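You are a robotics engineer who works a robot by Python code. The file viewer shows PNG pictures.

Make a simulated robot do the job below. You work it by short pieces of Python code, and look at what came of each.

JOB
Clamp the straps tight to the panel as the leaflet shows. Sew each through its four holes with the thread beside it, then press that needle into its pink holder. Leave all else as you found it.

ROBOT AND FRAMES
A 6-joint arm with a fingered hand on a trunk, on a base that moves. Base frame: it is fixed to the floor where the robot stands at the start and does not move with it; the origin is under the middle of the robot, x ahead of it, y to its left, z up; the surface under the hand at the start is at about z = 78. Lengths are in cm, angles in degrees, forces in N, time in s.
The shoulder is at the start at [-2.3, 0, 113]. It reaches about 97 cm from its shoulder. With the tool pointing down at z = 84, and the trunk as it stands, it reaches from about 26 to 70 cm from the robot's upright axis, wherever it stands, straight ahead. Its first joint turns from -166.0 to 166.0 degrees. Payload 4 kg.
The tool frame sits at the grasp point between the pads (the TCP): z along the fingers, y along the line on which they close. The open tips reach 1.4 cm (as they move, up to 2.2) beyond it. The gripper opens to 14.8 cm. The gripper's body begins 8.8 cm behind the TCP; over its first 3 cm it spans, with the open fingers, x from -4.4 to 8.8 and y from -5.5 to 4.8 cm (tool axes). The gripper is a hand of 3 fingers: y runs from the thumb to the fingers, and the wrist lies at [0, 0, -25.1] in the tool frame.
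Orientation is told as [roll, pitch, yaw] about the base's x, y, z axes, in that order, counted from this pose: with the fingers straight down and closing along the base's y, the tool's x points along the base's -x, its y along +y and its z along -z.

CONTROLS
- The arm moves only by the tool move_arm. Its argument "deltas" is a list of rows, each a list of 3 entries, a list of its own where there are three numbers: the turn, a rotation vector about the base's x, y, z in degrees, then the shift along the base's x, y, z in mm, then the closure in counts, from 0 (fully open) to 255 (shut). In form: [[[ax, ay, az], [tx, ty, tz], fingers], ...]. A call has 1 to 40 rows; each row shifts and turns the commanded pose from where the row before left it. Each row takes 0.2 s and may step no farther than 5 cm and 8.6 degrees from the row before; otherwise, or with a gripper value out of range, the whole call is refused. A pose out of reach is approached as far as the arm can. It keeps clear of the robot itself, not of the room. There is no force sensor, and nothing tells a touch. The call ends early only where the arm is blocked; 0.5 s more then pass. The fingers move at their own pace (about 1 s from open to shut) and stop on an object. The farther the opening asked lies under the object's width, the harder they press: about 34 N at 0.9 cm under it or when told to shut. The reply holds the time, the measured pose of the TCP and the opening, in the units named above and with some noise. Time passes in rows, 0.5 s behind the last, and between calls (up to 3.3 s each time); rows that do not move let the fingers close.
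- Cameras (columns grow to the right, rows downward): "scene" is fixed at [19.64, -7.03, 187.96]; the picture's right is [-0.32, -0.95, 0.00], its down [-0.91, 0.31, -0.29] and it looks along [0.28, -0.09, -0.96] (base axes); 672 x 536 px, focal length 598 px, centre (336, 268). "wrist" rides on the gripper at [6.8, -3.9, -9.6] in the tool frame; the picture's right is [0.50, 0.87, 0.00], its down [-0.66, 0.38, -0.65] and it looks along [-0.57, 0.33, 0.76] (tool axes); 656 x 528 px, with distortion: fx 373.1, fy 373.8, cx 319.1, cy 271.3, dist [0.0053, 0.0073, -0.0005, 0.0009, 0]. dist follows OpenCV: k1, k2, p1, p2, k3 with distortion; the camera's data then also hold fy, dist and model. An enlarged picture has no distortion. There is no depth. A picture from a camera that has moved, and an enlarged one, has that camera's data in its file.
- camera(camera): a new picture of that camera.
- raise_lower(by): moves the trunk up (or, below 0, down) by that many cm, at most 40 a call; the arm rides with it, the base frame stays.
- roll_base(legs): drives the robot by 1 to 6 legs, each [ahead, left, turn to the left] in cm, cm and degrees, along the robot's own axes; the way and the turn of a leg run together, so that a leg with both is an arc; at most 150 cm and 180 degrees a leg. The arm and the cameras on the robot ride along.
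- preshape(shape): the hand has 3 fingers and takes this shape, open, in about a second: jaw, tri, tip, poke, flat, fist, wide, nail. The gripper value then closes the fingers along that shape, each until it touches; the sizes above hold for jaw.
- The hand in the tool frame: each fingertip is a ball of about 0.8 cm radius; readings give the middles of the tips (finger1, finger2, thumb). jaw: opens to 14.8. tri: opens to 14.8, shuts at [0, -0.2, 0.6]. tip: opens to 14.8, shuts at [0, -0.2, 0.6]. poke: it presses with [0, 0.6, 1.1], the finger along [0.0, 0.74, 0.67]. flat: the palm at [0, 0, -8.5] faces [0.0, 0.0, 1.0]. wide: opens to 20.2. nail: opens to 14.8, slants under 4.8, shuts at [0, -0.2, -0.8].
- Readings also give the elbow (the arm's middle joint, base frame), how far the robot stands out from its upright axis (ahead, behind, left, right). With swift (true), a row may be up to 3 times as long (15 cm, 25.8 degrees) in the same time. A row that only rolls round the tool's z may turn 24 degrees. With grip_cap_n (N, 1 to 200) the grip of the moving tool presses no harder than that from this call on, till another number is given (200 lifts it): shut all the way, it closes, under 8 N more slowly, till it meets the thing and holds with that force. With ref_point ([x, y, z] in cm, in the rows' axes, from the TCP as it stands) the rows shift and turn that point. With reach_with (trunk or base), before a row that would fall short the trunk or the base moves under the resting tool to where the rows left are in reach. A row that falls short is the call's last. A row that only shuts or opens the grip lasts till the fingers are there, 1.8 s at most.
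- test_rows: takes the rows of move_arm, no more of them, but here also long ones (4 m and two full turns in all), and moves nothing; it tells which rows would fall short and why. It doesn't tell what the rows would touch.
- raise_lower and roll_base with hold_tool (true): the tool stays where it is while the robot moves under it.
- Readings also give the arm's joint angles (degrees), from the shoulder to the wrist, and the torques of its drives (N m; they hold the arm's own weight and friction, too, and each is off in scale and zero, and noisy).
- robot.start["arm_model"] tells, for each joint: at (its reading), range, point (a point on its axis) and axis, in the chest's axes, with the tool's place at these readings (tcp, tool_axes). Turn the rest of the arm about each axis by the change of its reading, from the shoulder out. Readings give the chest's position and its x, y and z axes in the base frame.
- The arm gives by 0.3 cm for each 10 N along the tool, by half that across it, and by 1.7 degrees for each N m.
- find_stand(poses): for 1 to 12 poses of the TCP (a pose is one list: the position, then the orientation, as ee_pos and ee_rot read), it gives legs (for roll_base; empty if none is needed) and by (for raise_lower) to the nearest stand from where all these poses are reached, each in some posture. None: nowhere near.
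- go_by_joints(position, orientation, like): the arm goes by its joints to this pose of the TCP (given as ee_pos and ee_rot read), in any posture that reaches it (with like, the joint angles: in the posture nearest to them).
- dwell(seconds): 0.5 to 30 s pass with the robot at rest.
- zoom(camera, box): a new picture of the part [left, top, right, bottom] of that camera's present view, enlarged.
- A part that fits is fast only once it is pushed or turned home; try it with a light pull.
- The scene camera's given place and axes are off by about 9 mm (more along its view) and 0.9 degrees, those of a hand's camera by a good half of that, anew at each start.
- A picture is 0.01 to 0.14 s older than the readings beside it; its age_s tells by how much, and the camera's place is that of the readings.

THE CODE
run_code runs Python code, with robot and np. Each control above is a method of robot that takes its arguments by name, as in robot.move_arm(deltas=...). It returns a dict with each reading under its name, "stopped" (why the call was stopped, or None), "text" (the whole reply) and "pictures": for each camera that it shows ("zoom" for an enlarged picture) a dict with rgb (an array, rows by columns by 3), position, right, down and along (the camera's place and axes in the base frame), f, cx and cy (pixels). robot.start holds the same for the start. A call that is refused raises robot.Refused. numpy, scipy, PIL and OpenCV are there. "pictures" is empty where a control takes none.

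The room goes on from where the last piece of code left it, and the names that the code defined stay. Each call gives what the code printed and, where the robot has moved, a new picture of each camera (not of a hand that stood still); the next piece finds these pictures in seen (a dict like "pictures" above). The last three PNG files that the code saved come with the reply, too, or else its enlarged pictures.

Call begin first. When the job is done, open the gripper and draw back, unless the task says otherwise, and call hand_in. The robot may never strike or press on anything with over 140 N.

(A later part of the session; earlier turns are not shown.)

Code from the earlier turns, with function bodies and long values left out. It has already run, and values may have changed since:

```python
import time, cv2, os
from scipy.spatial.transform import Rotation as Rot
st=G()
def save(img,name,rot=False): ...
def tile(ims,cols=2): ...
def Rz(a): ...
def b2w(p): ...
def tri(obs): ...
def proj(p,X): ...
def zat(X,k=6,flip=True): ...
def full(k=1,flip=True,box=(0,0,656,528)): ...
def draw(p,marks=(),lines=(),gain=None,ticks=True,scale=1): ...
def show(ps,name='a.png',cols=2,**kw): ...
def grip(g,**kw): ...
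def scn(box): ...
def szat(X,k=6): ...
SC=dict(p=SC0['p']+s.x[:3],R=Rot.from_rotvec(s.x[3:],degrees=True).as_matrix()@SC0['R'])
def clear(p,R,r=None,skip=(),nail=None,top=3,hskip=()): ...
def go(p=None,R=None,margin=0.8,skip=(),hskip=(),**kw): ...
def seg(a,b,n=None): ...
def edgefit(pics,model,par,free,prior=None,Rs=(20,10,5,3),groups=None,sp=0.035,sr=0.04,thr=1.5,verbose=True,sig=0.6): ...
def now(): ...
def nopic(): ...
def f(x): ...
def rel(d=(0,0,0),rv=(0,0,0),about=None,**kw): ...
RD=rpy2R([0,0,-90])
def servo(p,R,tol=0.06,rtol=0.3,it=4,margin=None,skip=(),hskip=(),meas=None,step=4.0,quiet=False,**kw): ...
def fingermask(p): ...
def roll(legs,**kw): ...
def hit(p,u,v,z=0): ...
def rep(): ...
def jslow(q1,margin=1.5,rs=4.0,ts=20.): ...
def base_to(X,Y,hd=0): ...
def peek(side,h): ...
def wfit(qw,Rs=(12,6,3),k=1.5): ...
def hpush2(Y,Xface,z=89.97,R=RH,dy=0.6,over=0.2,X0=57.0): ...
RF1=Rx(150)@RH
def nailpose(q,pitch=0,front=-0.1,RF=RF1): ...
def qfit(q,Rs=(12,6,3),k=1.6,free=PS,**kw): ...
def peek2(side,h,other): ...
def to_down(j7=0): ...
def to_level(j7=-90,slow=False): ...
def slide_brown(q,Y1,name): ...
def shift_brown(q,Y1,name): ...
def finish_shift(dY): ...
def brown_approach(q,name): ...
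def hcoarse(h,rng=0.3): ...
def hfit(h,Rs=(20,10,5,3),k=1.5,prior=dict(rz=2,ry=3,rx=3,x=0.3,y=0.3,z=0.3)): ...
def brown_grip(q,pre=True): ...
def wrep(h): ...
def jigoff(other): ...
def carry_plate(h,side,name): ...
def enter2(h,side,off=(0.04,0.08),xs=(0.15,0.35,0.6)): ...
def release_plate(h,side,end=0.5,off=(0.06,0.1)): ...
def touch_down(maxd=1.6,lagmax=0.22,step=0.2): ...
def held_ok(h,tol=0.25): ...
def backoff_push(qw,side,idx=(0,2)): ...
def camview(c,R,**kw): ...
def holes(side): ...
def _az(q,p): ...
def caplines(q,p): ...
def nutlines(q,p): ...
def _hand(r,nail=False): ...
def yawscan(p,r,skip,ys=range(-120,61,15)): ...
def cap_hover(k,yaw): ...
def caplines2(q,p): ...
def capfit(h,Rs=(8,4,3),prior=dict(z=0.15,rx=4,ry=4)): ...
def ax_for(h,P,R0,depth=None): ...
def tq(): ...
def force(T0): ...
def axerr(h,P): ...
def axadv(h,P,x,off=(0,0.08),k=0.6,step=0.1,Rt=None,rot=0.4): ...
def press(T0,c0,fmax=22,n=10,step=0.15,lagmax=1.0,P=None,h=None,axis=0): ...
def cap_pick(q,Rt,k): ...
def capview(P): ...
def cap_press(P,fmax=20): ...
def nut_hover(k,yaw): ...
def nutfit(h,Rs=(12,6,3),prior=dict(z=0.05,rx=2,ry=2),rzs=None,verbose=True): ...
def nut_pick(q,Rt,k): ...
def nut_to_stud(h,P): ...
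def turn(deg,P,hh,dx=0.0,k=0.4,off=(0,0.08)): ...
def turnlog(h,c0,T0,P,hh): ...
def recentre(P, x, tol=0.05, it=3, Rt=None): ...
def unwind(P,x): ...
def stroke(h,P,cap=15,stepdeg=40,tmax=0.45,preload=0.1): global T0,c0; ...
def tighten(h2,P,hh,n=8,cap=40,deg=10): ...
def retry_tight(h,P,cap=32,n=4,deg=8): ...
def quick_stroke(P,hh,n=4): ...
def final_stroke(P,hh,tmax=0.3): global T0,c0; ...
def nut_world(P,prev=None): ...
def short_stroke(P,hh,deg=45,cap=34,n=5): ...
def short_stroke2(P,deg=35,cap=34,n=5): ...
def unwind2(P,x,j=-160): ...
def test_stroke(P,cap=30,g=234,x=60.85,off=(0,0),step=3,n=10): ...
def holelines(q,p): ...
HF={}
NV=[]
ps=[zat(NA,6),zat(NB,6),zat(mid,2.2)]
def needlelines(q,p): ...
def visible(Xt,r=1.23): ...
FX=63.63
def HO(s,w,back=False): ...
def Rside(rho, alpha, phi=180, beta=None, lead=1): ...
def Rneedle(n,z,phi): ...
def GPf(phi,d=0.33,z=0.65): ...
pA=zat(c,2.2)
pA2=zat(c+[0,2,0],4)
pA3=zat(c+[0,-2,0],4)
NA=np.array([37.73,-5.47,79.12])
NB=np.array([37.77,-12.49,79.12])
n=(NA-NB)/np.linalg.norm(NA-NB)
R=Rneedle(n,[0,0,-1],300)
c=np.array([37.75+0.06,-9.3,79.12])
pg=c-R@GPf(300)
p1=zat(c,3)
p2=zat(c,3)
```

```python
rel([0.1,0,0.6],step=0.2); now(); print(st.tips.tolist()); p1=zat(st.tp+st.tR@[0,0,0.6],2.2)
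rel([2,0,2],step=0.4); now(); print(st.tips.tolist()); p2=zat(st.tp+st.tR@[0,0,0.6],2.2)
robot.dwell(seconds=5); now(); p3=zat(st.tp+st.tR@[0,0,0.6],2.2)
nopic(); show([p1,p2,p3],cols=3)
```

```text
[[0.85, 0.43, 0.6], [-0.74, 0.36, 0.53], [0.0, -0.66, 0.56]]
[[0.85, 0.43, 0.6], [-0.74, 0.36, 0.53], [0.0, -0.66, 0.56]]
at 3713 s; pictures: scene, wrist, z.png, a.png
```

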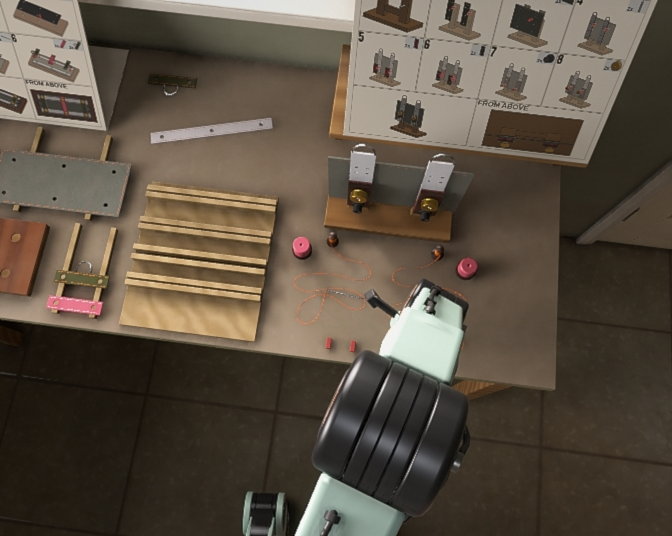

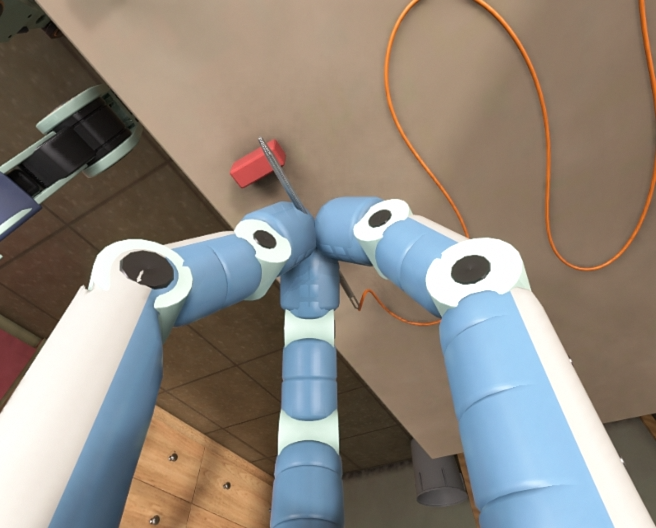

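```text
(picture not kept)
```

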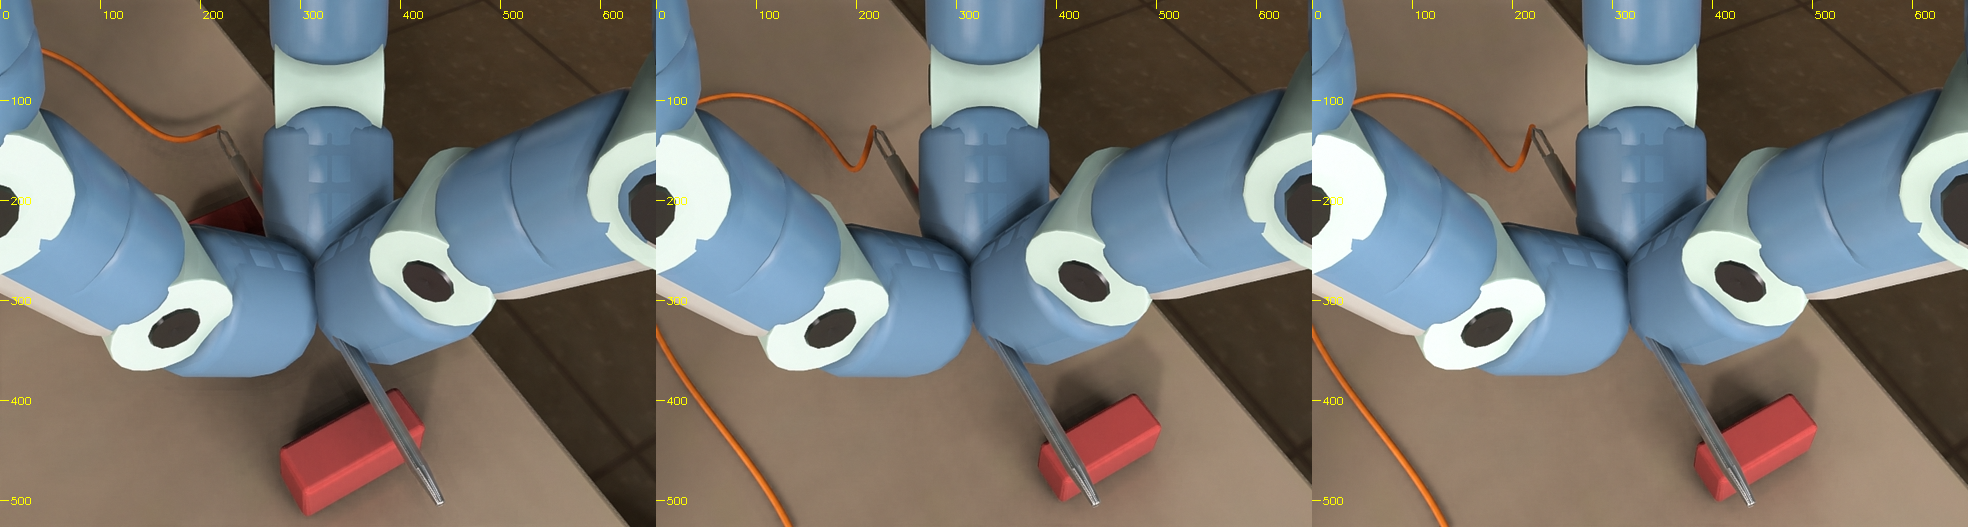

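```python
NL=7.02; NR=0.108
def ndir(q): 
    a,e=np.radians([q['az'],q['el']]); return q['B']@np.array([np.cos(e)*np.cos(a),np.cos(e)*np.sin(a),np.sin(e)])
def mkneedle(tip,n,**kw):
    n=np.array(n,float); n/=np.linalg.norm(n); v=np.cross([0,0,1.] if abs(n[2])<0.9 else [0,1.,0],n); v/=np.linalg.norm(v)
    return dict(dict(x=tip[0],y=tip[1],z=tip[2],az=0.,el=0.,B=np.array([n,v,np.cross(n,v)]).T,r=NR,rt=0.055,tl=0.58,ey=6.32,L=NL,spans=[(0,7.02)]),**kw)
def ntip(q): return np.array([q['x'],q['y'],q['z']])
def npt(q,s): return ntip(q)-ndir(q)*s
def nlines(q,p):
    a=ntip(q); u=-ndir(q); v=p['position']-a; v=v-u*(v@u); D=np.linalg.norm(v); v/=D; w=np.cross(u,v); out=[]
    for s0,s1 in q['spans']:
        t0,t1=max(s0,0.62),min(s1,6.25)
        if t1>t0+0.1: out+=[seg(a+u*t0+k*q['r']*w,a+u*t1+k*q['r']*w,max(5,int((t1-t0)/0.08))) for k in(-1,1)]
        if s0<=0:
            out+=[seg(a+k*q['rt']*w,a+u*q['tl']+k*q['r']*w,10) for k in(-1,1)]
            sg=-np.sign((p['position']-a)@u); th=np.radians(np.linspace(-55,55,8)); 
            # far rim of the flat end is the outline
            out.append(a+q['rt']*(np.sin(th)[:,None]*w-sg*np.cos(th)[:,None]*v))
        if s1>=7:
            b=a+u*q['L']; out+=[seg(b-u*0.55+k*0.095*w,b-u*0.2+k*0.095*w,5) for k in(-1,1)] if q.get('eye') else []
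    return out
q=mkneedle([37.72,-5.47,79.12],NA-NB)
pp=[pA,pA2,pA3]+ps
q=edgefit([fingermask(p) for p in pp+NV],nlines,q,['x','y','z','az','el','r','rt','tl'],groups=[0,0,0,1,1,1,2,3,4],Rs=(8,4,3),verbose=2)
def overlay(p,q,**kw): return draw(p,lines=nlines(q,p),marks=[npt(q,q['L']),npt(q,q['ey'])],**kw)
def corr(p,d):
    o=dict(p); Rd=Rot.from_rotvec(d[3:],degrees=True).as_matrix(); o['position']=p['position']+d[:3]
    for k in('right','down','along'): o[k]=Rd@p[k]
    return o
nopic(); save(tile([overlay(corr(p,q['_D'][1]),q,scale=1.4) for p in ps[:2]],2),'a.png')
```

```text
x=37.659(0.017) y=-5.504(0.024) z=79.003(0.066) az=0.224(0.033) el=-0.362(0.130) r=0.080(0.001) rt=0.043(0.003) tl=0.449(0.042) | n [168, 132, 99, 57, 45, 168, 168, 168, 168] med [0.6, 0.6, 0.6, 0.6, 0.8, 0.8, 0.3, 0.5, 1.3]
[[ 0.001  0.013  0.015  0.009  0.001  0.029]
 [-0.003 -0.022 -0.019 -0.014 -0.001 -0.026]
 [-0.002 -0.024  0.01  -0.015  0.001  0.029]
 [ 0.005  0.006  0.006  0.    -0.002 -0.01 ]
 [ 0.     0.027 -0.012  0.017  0.001 -0.018]]
at 3713 s; pictures: z.png, a.png
```

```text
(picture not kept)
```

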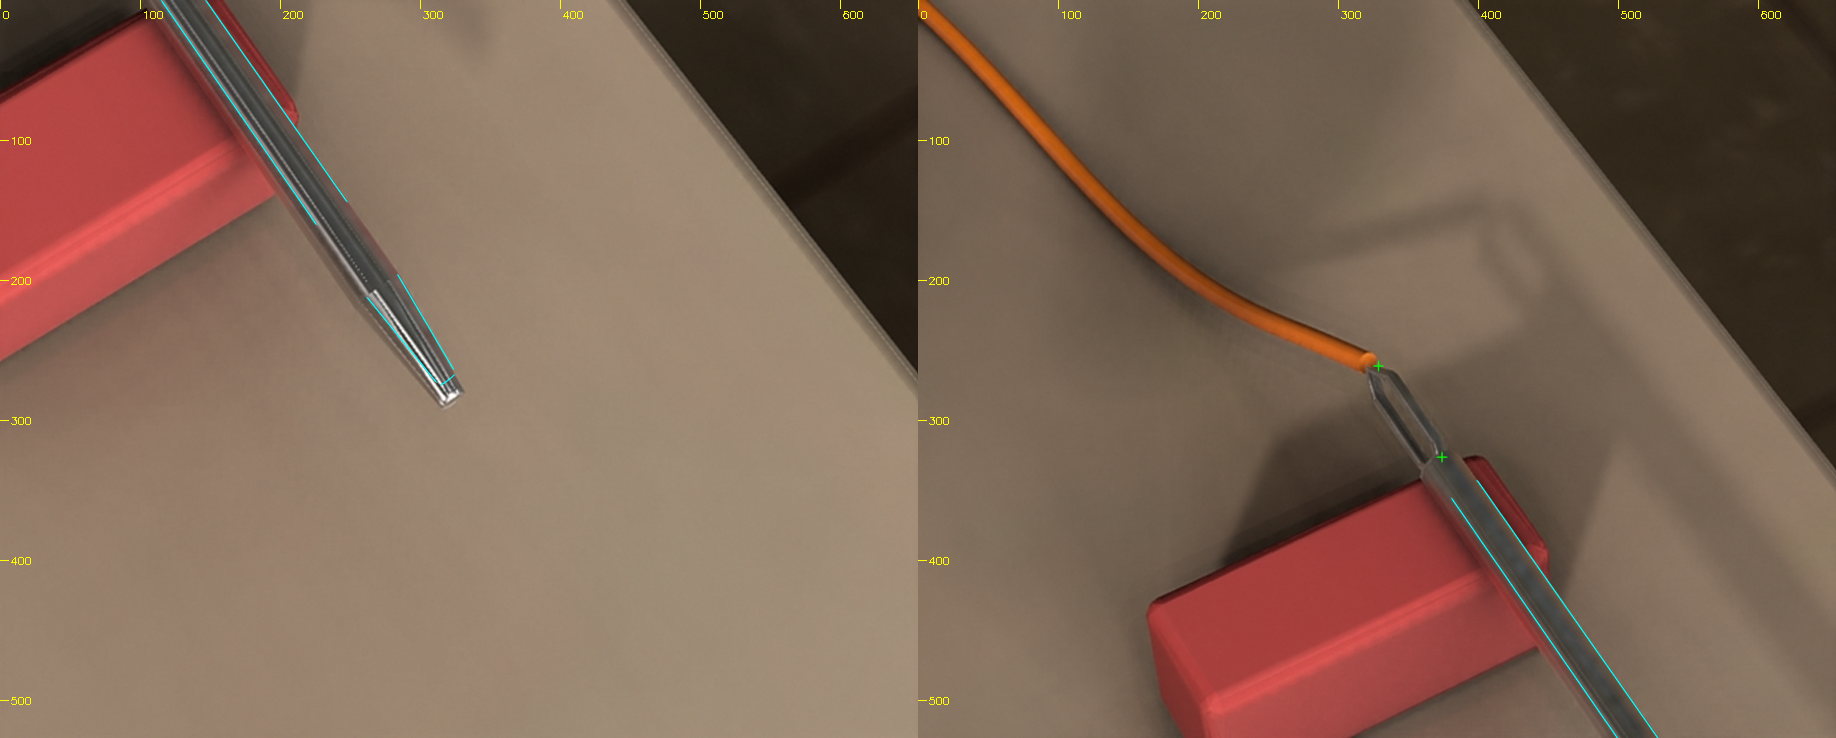

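```python
st.held=np.array([np.r_[GPf(300,0.1)+s*np.array([np.cos(np.radians(300)),np.sin(np.radians(300)),0]),0.15] for s in np.arange(-3.2,3.9,0.7)])
go([42,-10,95],quiet=True,step=1.5); now(); print(st.tips.tolist())
b=b2w(st.last['robot x, y, heading'][:2]+[0]); print(b,st.last['robot x, y, heading'][2]+25.88)
a=st.last['robot x, y, heading'][2]+25.88; d=Rz(-a)@(np.array([-2.5,-12,0])-b)
roll([[float(d[0]),float(d[1]),0]],hold_tool=True); print(st.tp.round(2),st.last['joint angles'])
nopic(); show(full())
```

```text
[[0.85, 0.43, 0.6], [-0.74, 0.36, 0.53], [0.0, -0.66, 0.56]]
[-2.471  5.025  0.   ] 2.0799999999999983
base [ -2.6 -11.9   0. ] 2.0799999999999983 None
[ 41.57 -10.51  94.83] [0.6, 21.7, 0.0, 110.9, 0.2, 40.1, 60.9]
at 3725 s; pictures: scene, wrist, z.png, a.png
```

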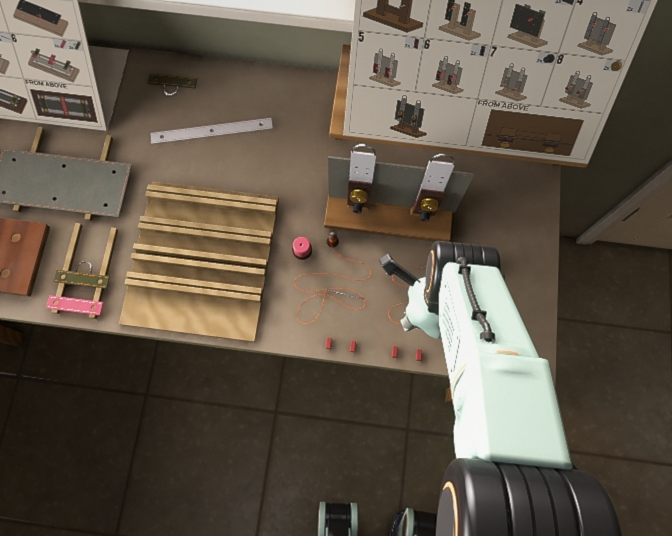

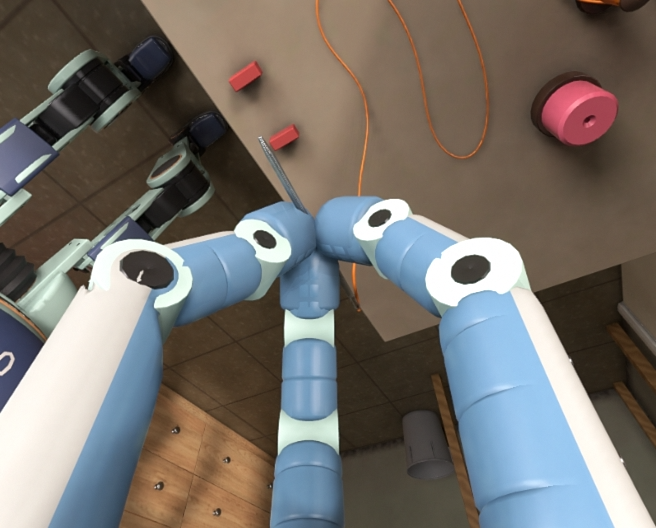

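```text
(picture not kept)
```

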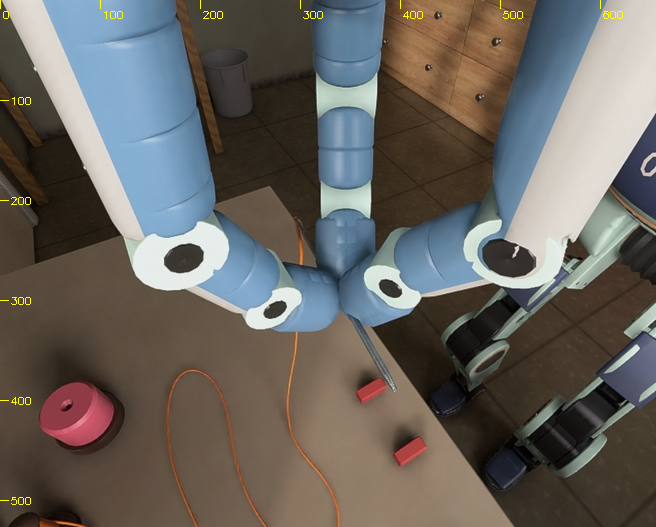

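```python
to_level(60,slow=True); print(st.tp.round(2),st.tR.round(2),st.tips.tolist())
def tpt(X): return st.tp+st.tR@np.array(X,float)
def grid(p,step=50,gain=None,marks=(),lines=(),scale=1):
    im=draw(p,marks=marks,lines=lines,gain=gain,ticks=False,scale=scale); h,w=p['rgb'].shape[:2]
    for x in range(0,w,step):
        for y in range(0,h,step): cv2.circle(im,(int(x*scale),int(y*scale)),1,(255,255,0),-1)
    for x in range(0,w,100): cv2.putText(im,str(x),(int(x*scale)+2,12),0,0.38,(255,255,0),1)
    for y in range(100,h,100): cv2.putText(im,str(y),(2,int(y*scale)-3),0,0.38,(255,255,0),1)
    return im
u300=np.array([np.cos(np.radians(300)),np.sin(np.radians(300)),0])
pt_=zat(tpt(GPf(300,0.1)+3.7*u300),6); pe_=zat(tpt(GPf(300,0.1)-3.0*u300),6); psn=szat(st.tp,6)
nopic(); save(tile([grid(pt_),grid(pe_),grid(psn)],3),'a.png')
```

```text
t 3732.1 W [ 42.25 -10.18 104.99] [   8.6   14.3 -147.2] w 0.0 J [0, 5, 119, 0, 32, 61]
t 3736.4 W [ 53.94  -9.71 103.63] [ 81.   59.8 -95.3] w 0.0 J [0, 32, 135, 0, -80, 60]
[ 53.94  -9.58 103.53] [[ 0.05  0.07  1.  ]
 [ 0.5  -0.86  0.04]
 [ 0.86  0.5  -0.08]] [[0.86, 0.42, 0.7], [-0.71, 0.49, 0.53], [-0.05, -0.63, 0.59]]
at 3737 s; pictures: scene, wrist, z.png
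```

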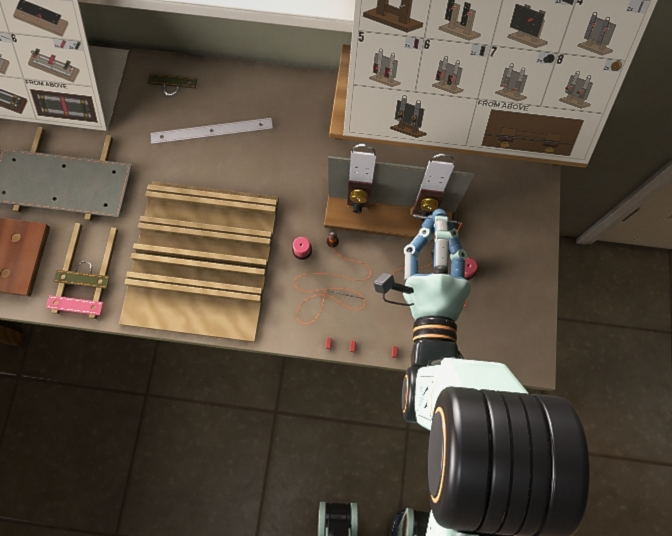

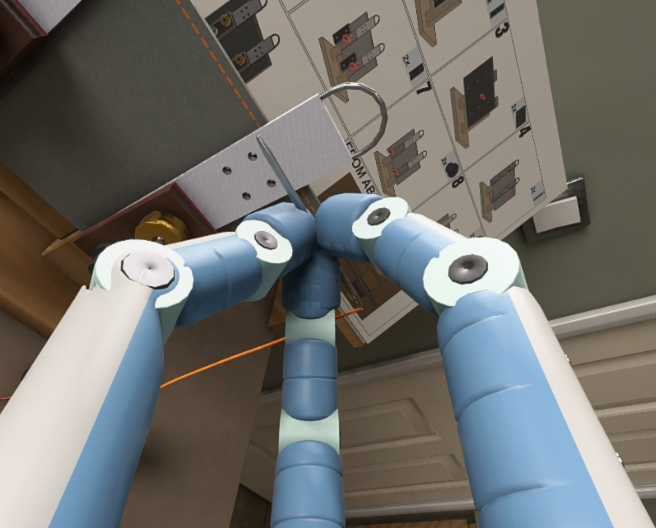

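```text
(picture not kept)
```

```python
nopic(); save(tile([grid(pt_),grid(pe_,gain=1.5),grid(psn,gain=1.4)],2),'a.png')
```

```text
at 3737 s; pictures: z.png, a.png
```

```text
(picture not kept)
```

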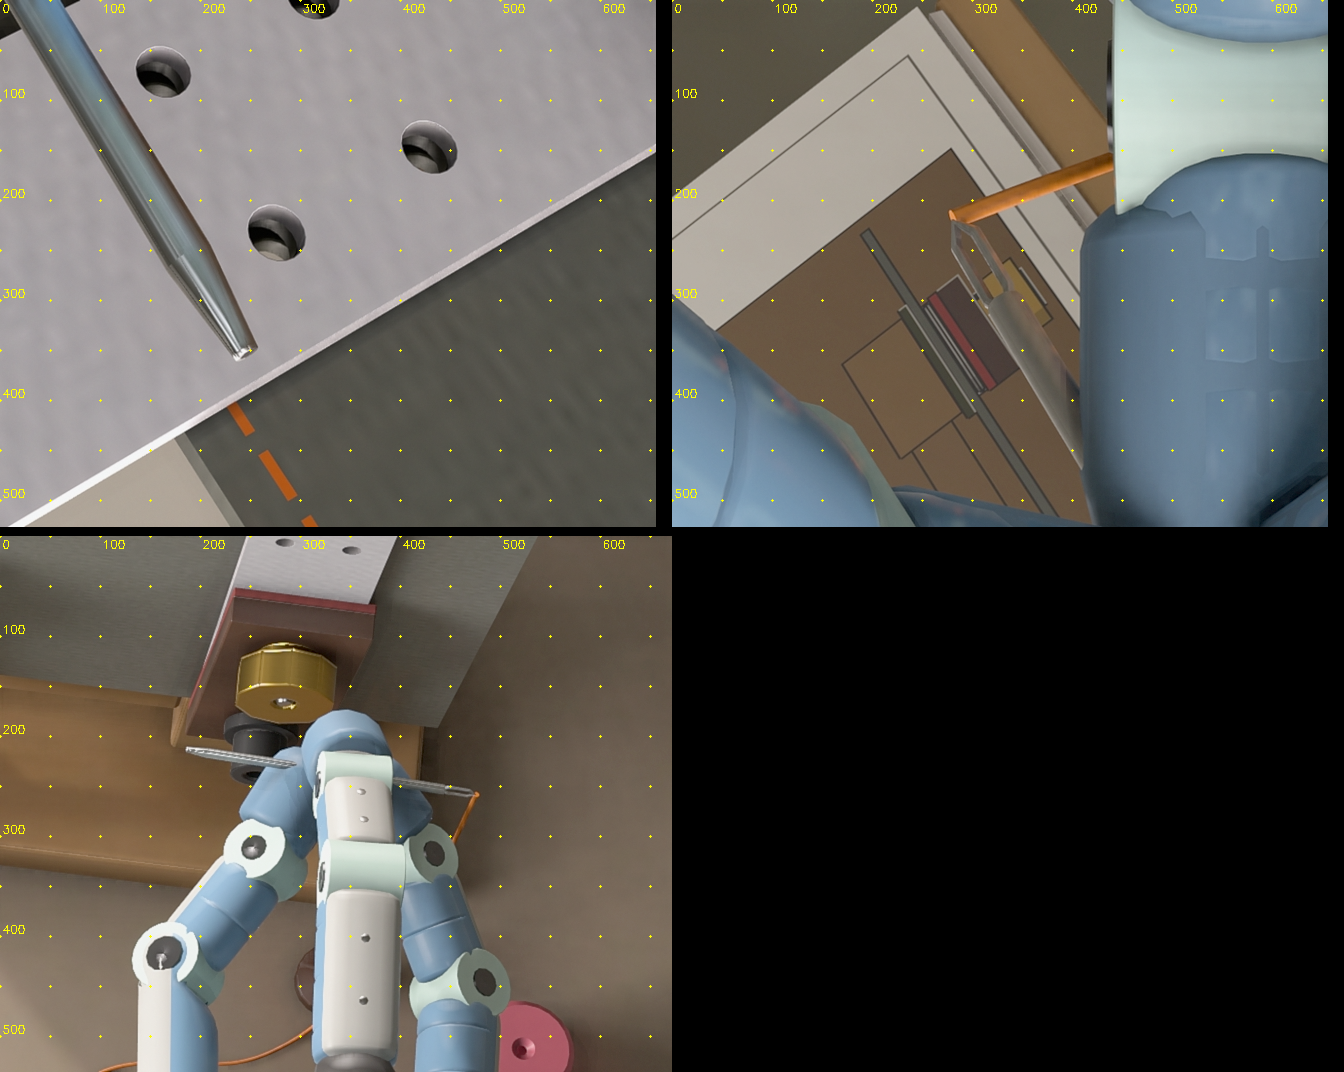

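```python
a,ea=tri([(pt_,245,354),(psn,186,213)]); b,eb=tri([(pe_,286,222),(psn,474,258)]); print(a,ea,b,eb,np.linalg.norm(a-b))
print(st.tR.T@(a-st.tp),st.tR.T@(b-st.tp))
SH={s:szat(HO(s,'UO')*0.5+HO(s,'LI')*0.5,6) for s in 'LR'}
for s in 'LR':
    q=edgefit([SH[s]],holelines,dict(HF[s],x=FX),['y','z'],Rs=(12,6,3)); print(HF[s]['y'],HF[s]['z'])
nopic(); save(tile([draw(SH[s],lines=holelines(dict(HF[s],x=FX),None)) for s in 'LR'],2),'a.png')
```

```text
[ 54.677  -5.751 104.061] [0.001, 0.001] [ 54.585 -12.891 103.704] [0.016, 0.016] 7.14964640406246
[ 2.421 -2.992  0.845] [-1.48   2.99   0.499]
y=2.618(0.006) z=98.372(0.009) | n [112] med [0.3]
2.7067147336661557 98.47324477909538
y=-9.336(0.007) z=98.369(0.009) | n [111] med [0.4]
-9.27629202665002 98.42676008151892
at 3741 s; pictures: z.png, a.png
```

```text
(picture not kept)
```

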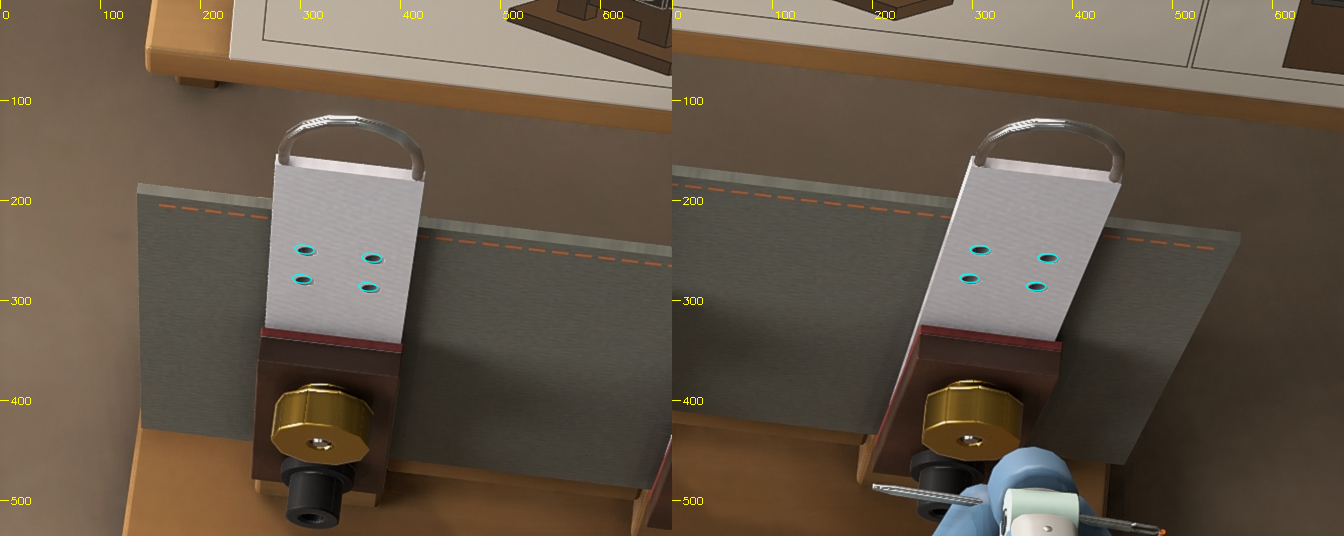

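```python
SC['p']=SC['p']+np.array([0,0.075,0.08]); NL=7.1
NT,NE=st.tR.T@(a-st.tp),st.tR.T@(b-st.tp)
def setheld(): st.held=np.array([np.r_[NT+(NE-NT)*t,0.12] for t in np.linspace(0,1,12)])
setheld()
Ed=np.array([64.08,-14.85,98.5]); G0=np.array([0.15,0.1,0.65])
R=RF1.copy()
go([58,-20.5,99],R,quiet=True,step=2); go(Ed+[0.65,-5.0,0]-R@G0,R,quiet=True,step=1.5,margin=0.5); servo(Ed+[0.65,-5.0,0]-R@G0,R,tol=0.1)
go(Ed+[0.65,-2.8,0]-R@G0,R,quiet=True,step=0.5,margin=0.05); servo(Ed+[0.65,-2.8,0]-R@G0,R,tol=0.1); print(st.last['joint angles'],clear(st.tp,st.tR,r=0.85))
def look2(X,k=3,ks=6,**kw):
    pw=zat(X,k); pz=szat(X,ks); nopic(); save(tile([grid(pw,**kw),grid(pz,**kw)],2),'a.png'); return pw,pz
pw,pz=look2(tpt([1,-1.5,0.6]),2.5,marks=[Ed,tpt(NT),tpt(NE)])
```

```text
servo 4 at [ 64.   -19.79  98.34] err [ 0.08 -0.05 -0.02] [-0.3  -0.13 -0.13] w 0.0
servo 1 at [ 64.08 -17.63  98.25] err [-0.   -0.01  0.07] [ 0.19 -0.05 -0.06] w 0.0
[9.5, 48.1, 0.0, 111.7, -7.6, -77.2, 62.7] [(0.42, 'PJ', 'thtip'), (2.21, 'GR', 'held'), (2.66, 'SR', 'held')]
at 3757 s; pictures: scene, wrist, z.png, a.png
```

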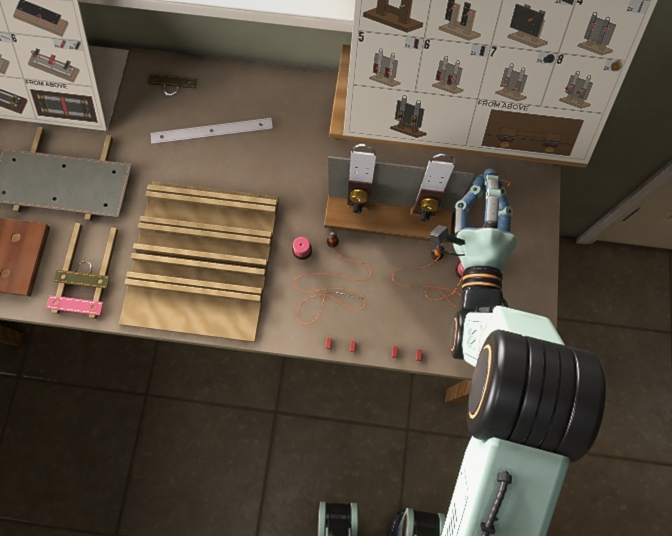

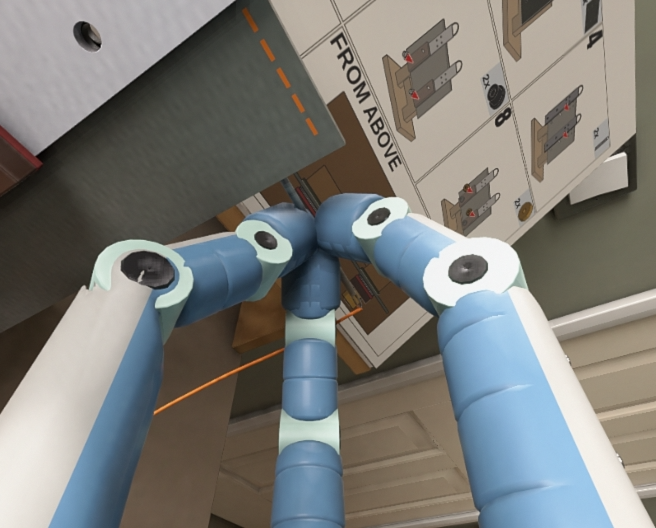

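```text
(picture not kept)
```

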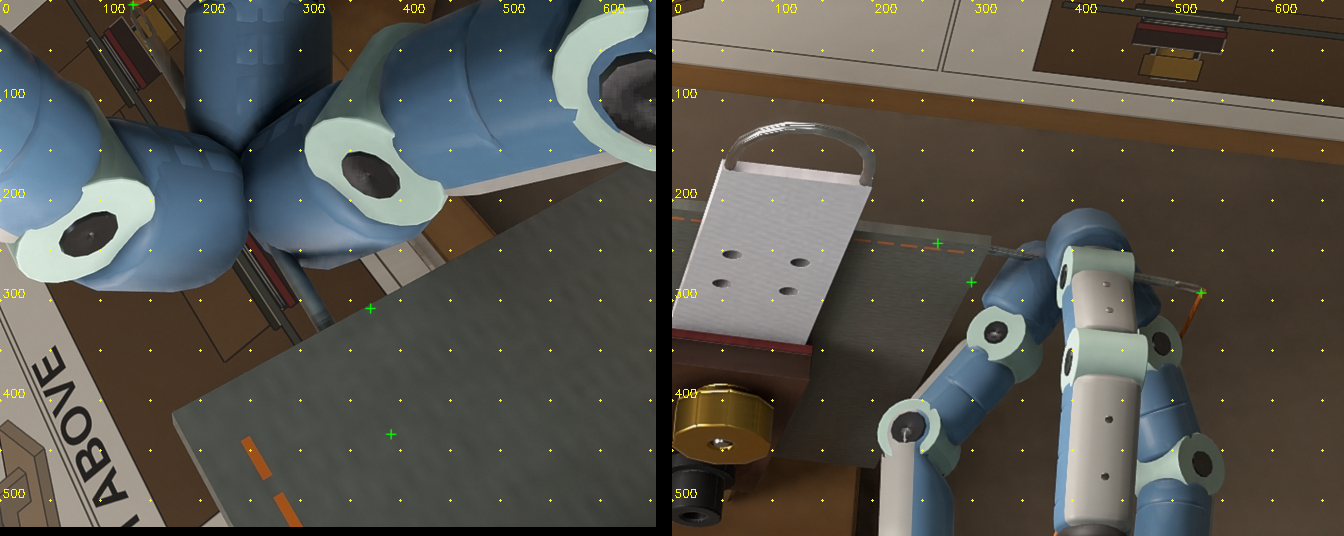

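```python
st.held=None
def arcpos(th,Rr=2.75): t=np.radians(th); return np.array([64.23,-14.85,98.5])+0.12*np.array([np.cos(t),-np.sin(t),0])+Rr*np.array([-np.sin(t),-np.cos(t),0])
out=[]
for th in(0,15,30):
    rel(arcpos(th)-tpt(G0),step=0.15); now(); print(th,(arcpos(th)-tpt(G0)).round(2),st.tips.tolist(),st.last['joint torques'])
    if th>0: out+=[grid(zat(tpt([0.5,-0.7,0.6]),2.2)),grid(szat(tpt(G0),6))]
nopic(); save(tile(out,2),'a.png')
```

```text
0 [ 0.06 -0.14  0.06] [[0.86, 0.42, 0.7], [-0.71, 0.49, 0.53], [-0.05, -0.63, 0.59]] [-0.68, -22.02, -0.76, -2.47, 0.14, -1.1, -0.06]
15 [-0.12  0.2  -0.11] [[0.72, 0.45, 0.54], [-0.53, 0.31, 0.38], [-0.03, -0.46, 0.56]] [0.03, -22.22, -0.89, -2.32, 0.13, -1.01, -0.02]
30 [-0.04 -0.12  0.05] [[0.5, 0.31, 0.53], [-0.53, 0.31, 0.38], [-0.03, -0.46, 0.56]] [-0.33, -21.68, -0.79, -1.67, 0.12, -1.06, -0.11]
at 3767 s; pictures: scene, wrist, z.png, a.png
```

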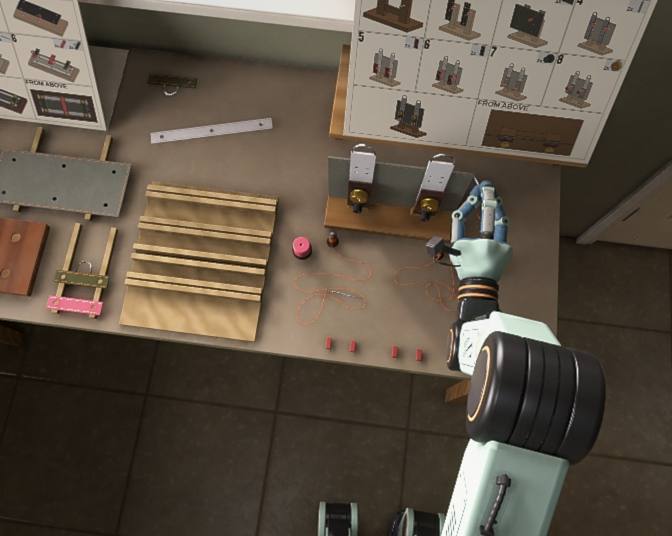

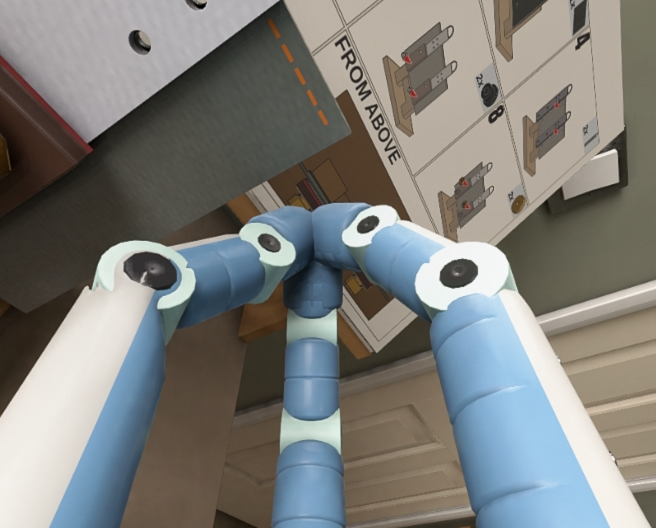

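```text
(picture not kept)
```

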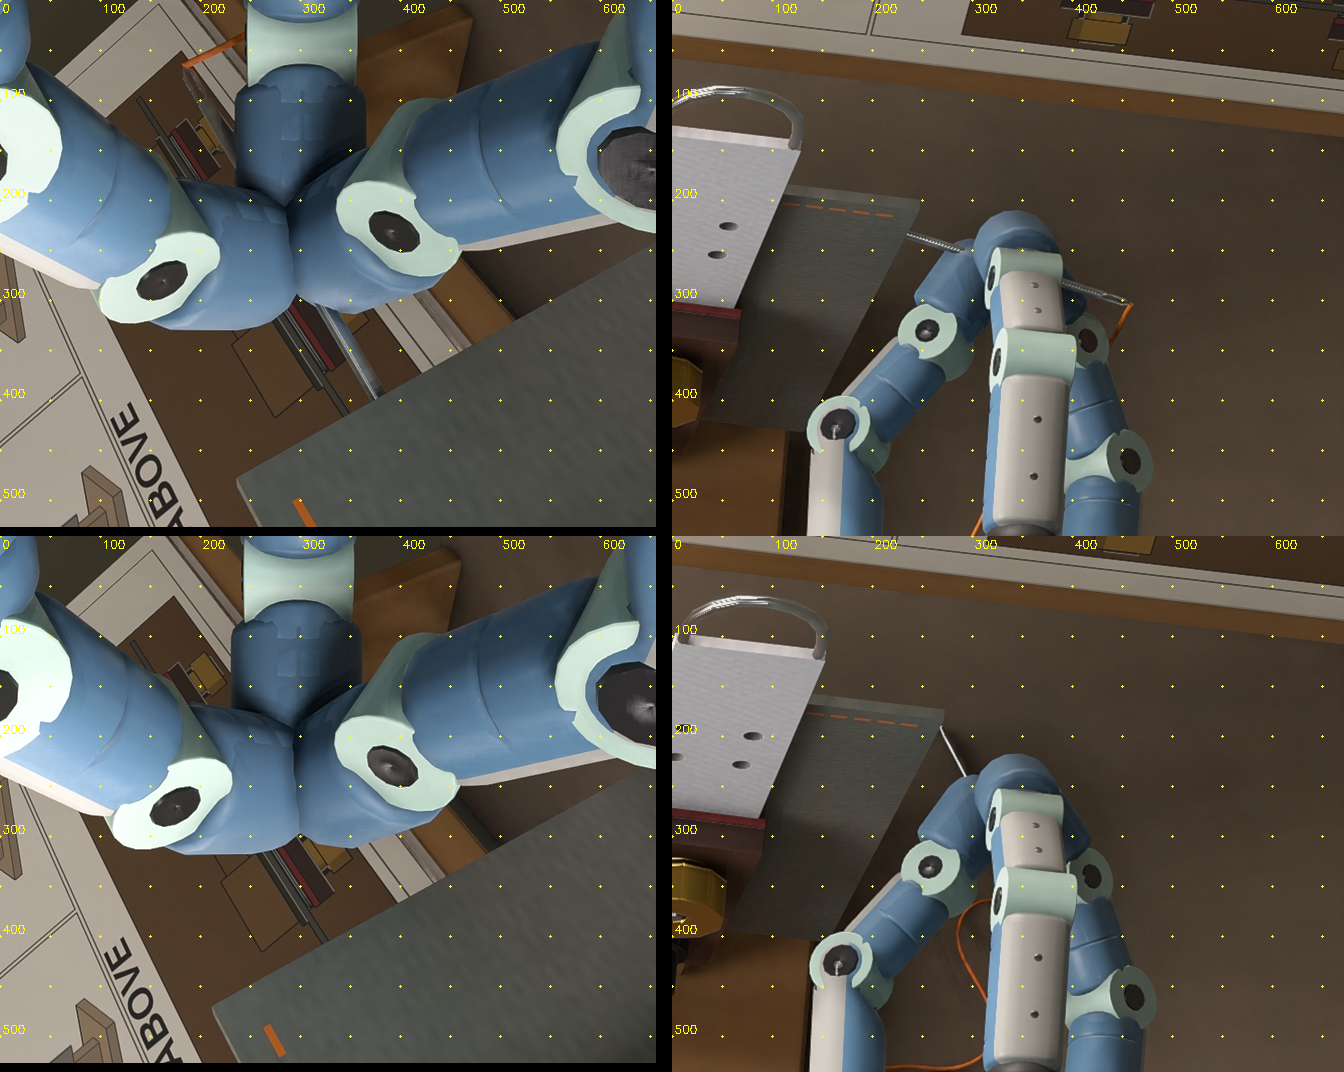

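```python
now(); print(st.tips.tolist())
nopic(); save(tile([grid(szat(tpt(G0),6)),grid(scn([380,140,540,330])),grid(full()),grid(zat(tpt([0,0,0.6]),2))],2),'a.png')
```

```text
[[0.5, 0.31, 0.53], [-0.53, 0.31, 0.38], [-0.03, -0.46, 0.56]]
at 3772 s; pictures: scene, wrist, z.png, a.png
```

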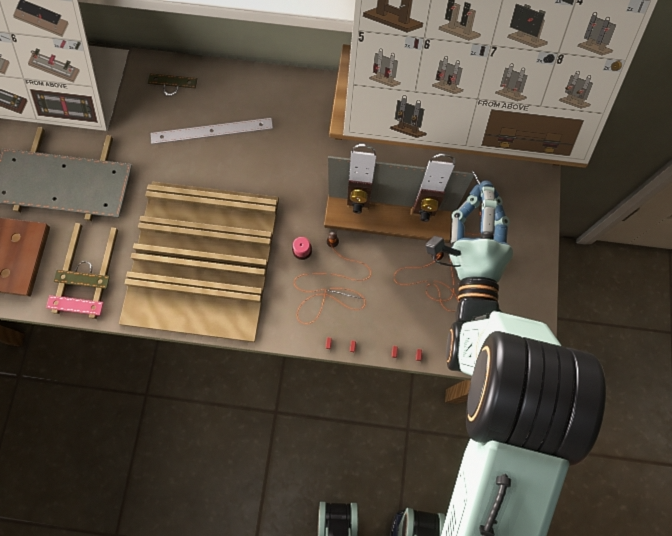

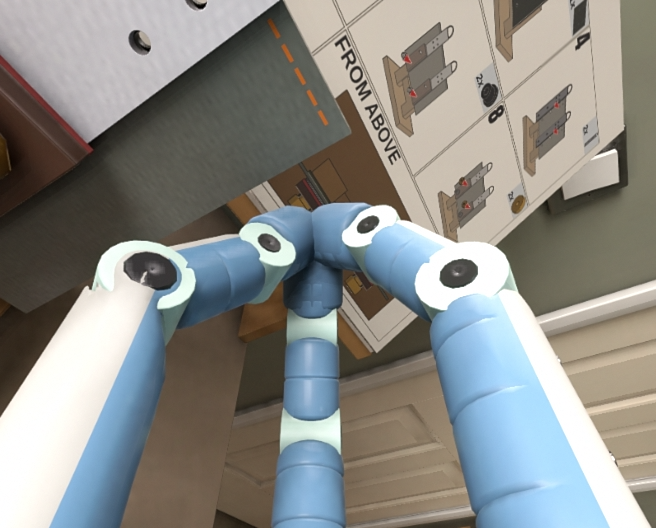

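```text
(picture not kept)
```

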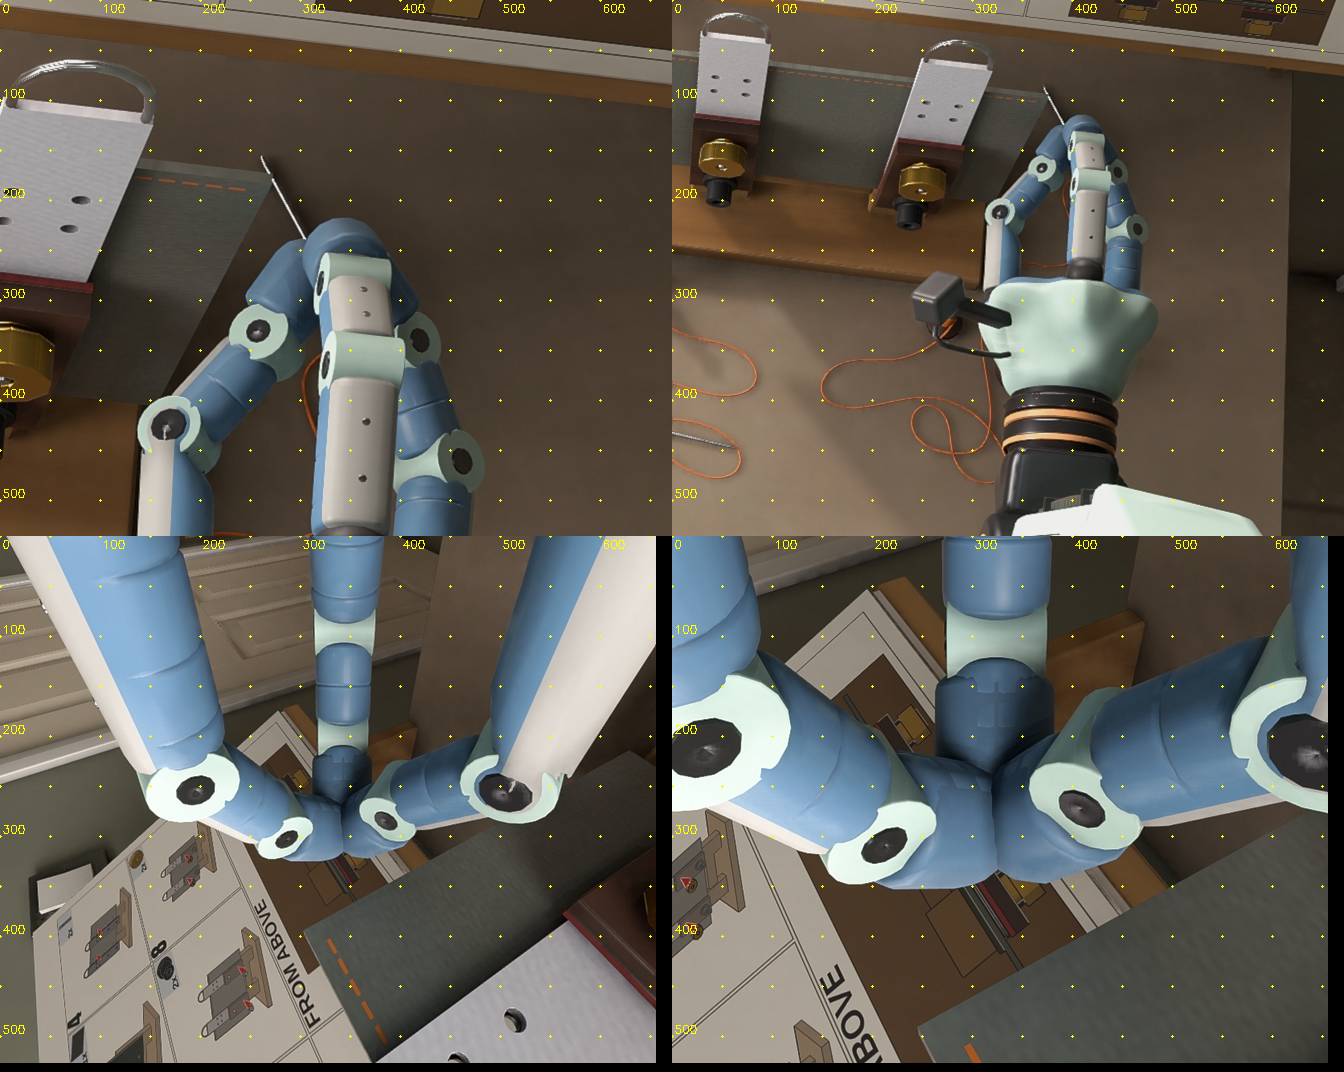

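```python
go([52,-14,104],quiet=True); grip(120); now()
pz=scn([410,140,540,300]); pz2=scn([440,150,520,230]); print(hit(pz2,*proj(pz2,hit(scn([0,0,672,536]),474,173,78)),78))
nopic(); save(tile([grid(pz),grid(pz2)],2),'a.png')
```

```text
[ 75.816 -19.232  78.   ]
at 3779 s; pictures: scene, wrist, z.png, a.png
```

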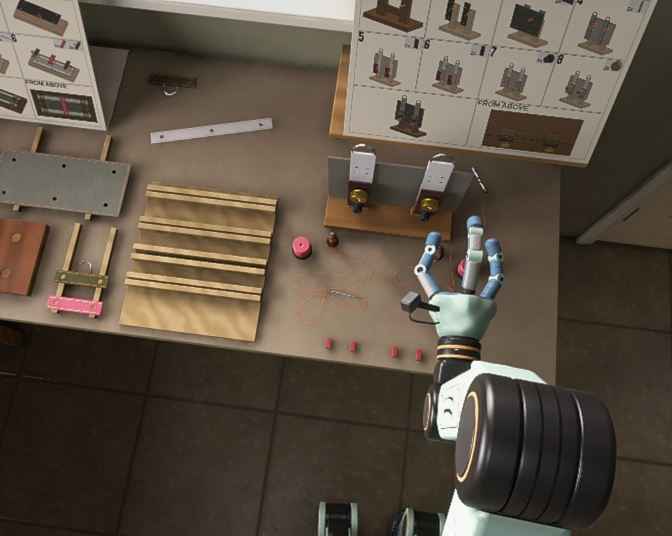

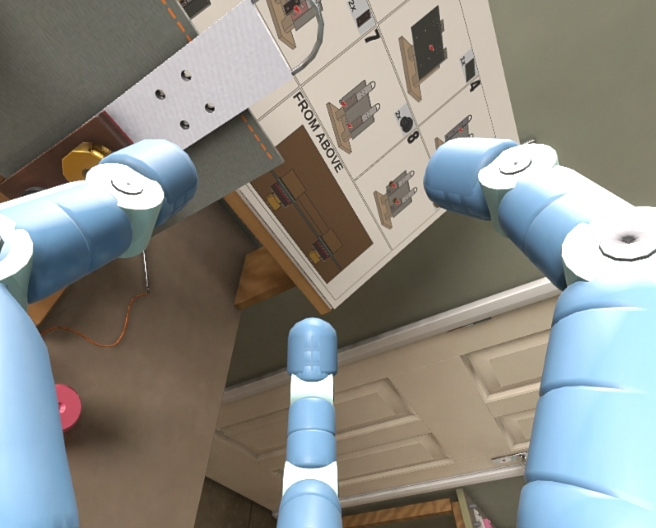

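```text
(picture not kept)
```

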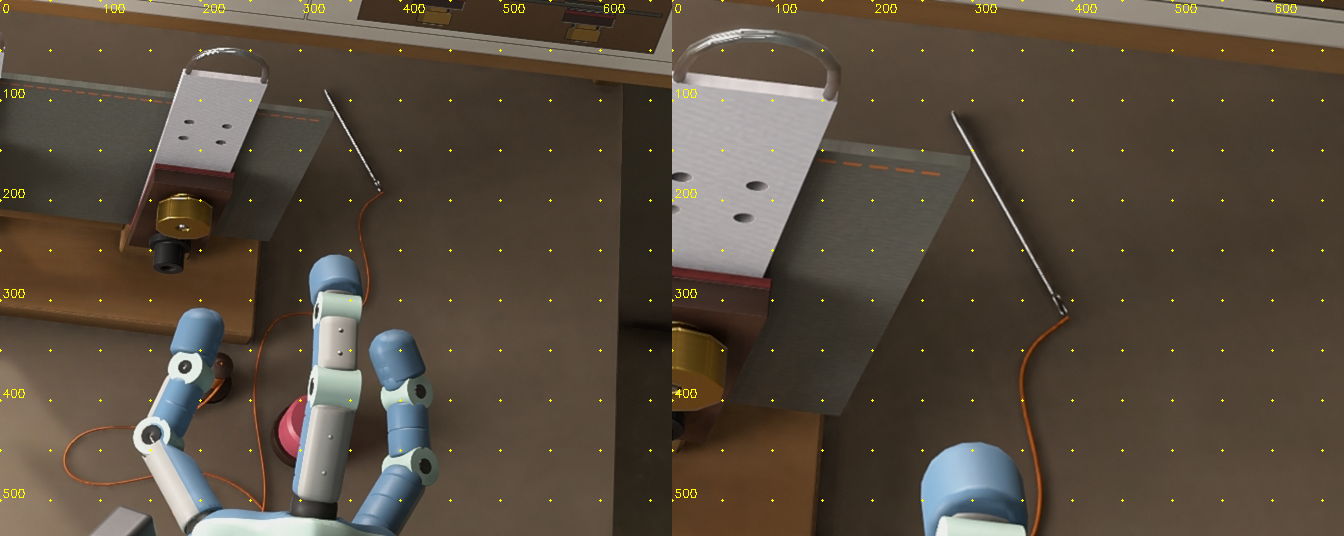

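```python
print(hit(pz2,280,113,78.02).round(2),hit(pz2,394,316,78.02).round(2))
to_down(0); pz3=scn([440,150,520,230])
go([58,-24,96],RD,quiet=True); now(); pz4=scn([440,150,520,230]); print(st.last['joint angles'])
nopic(); save(tile([grid(pz3),grid(pz4),grid(full())],2),'a.png')
```

```text
[ 77.07 -18.68  78.02] [ 71.02 -22.41  78.02]
t 3784.0 W [ 54.34  -9.59 104.24] [ 83.1  61.  -94. ] w 7.81 J [0, 32, 134, 0, -80, 61]
t 3787.0 W [ 43.28 -10.18 105.17] [  16.4    9.2 -116.6] w 7.82 J [0, 5, 119, 0, 30, 30]
t 3788.9 W [ 36.33 -10.45 101.5 ] [  0.8   0.  -87.9] w 7.82 J [0, 8, 119, 0, 45, 0]
[13.7, 44.9, 0.0, 64.4, 2.1, 63.6, -12.4]
at 3793 s; pictures: scene, wrist, z.png, a.png
```

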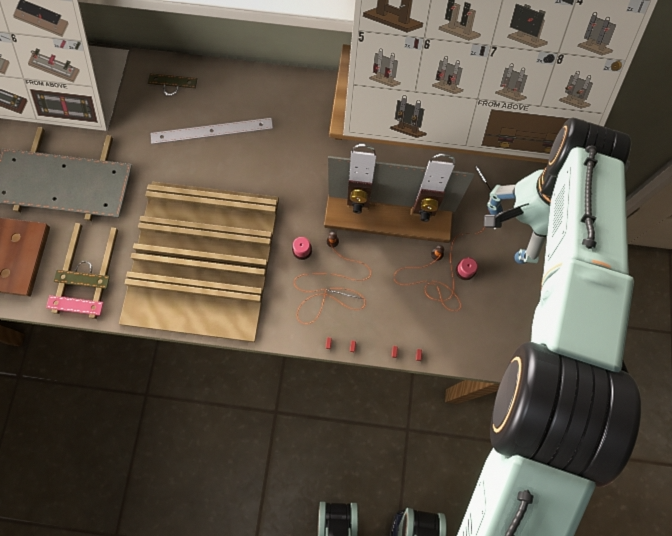

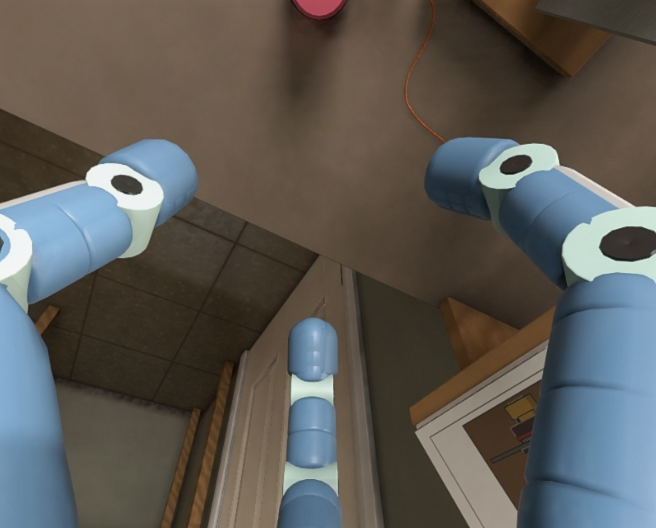

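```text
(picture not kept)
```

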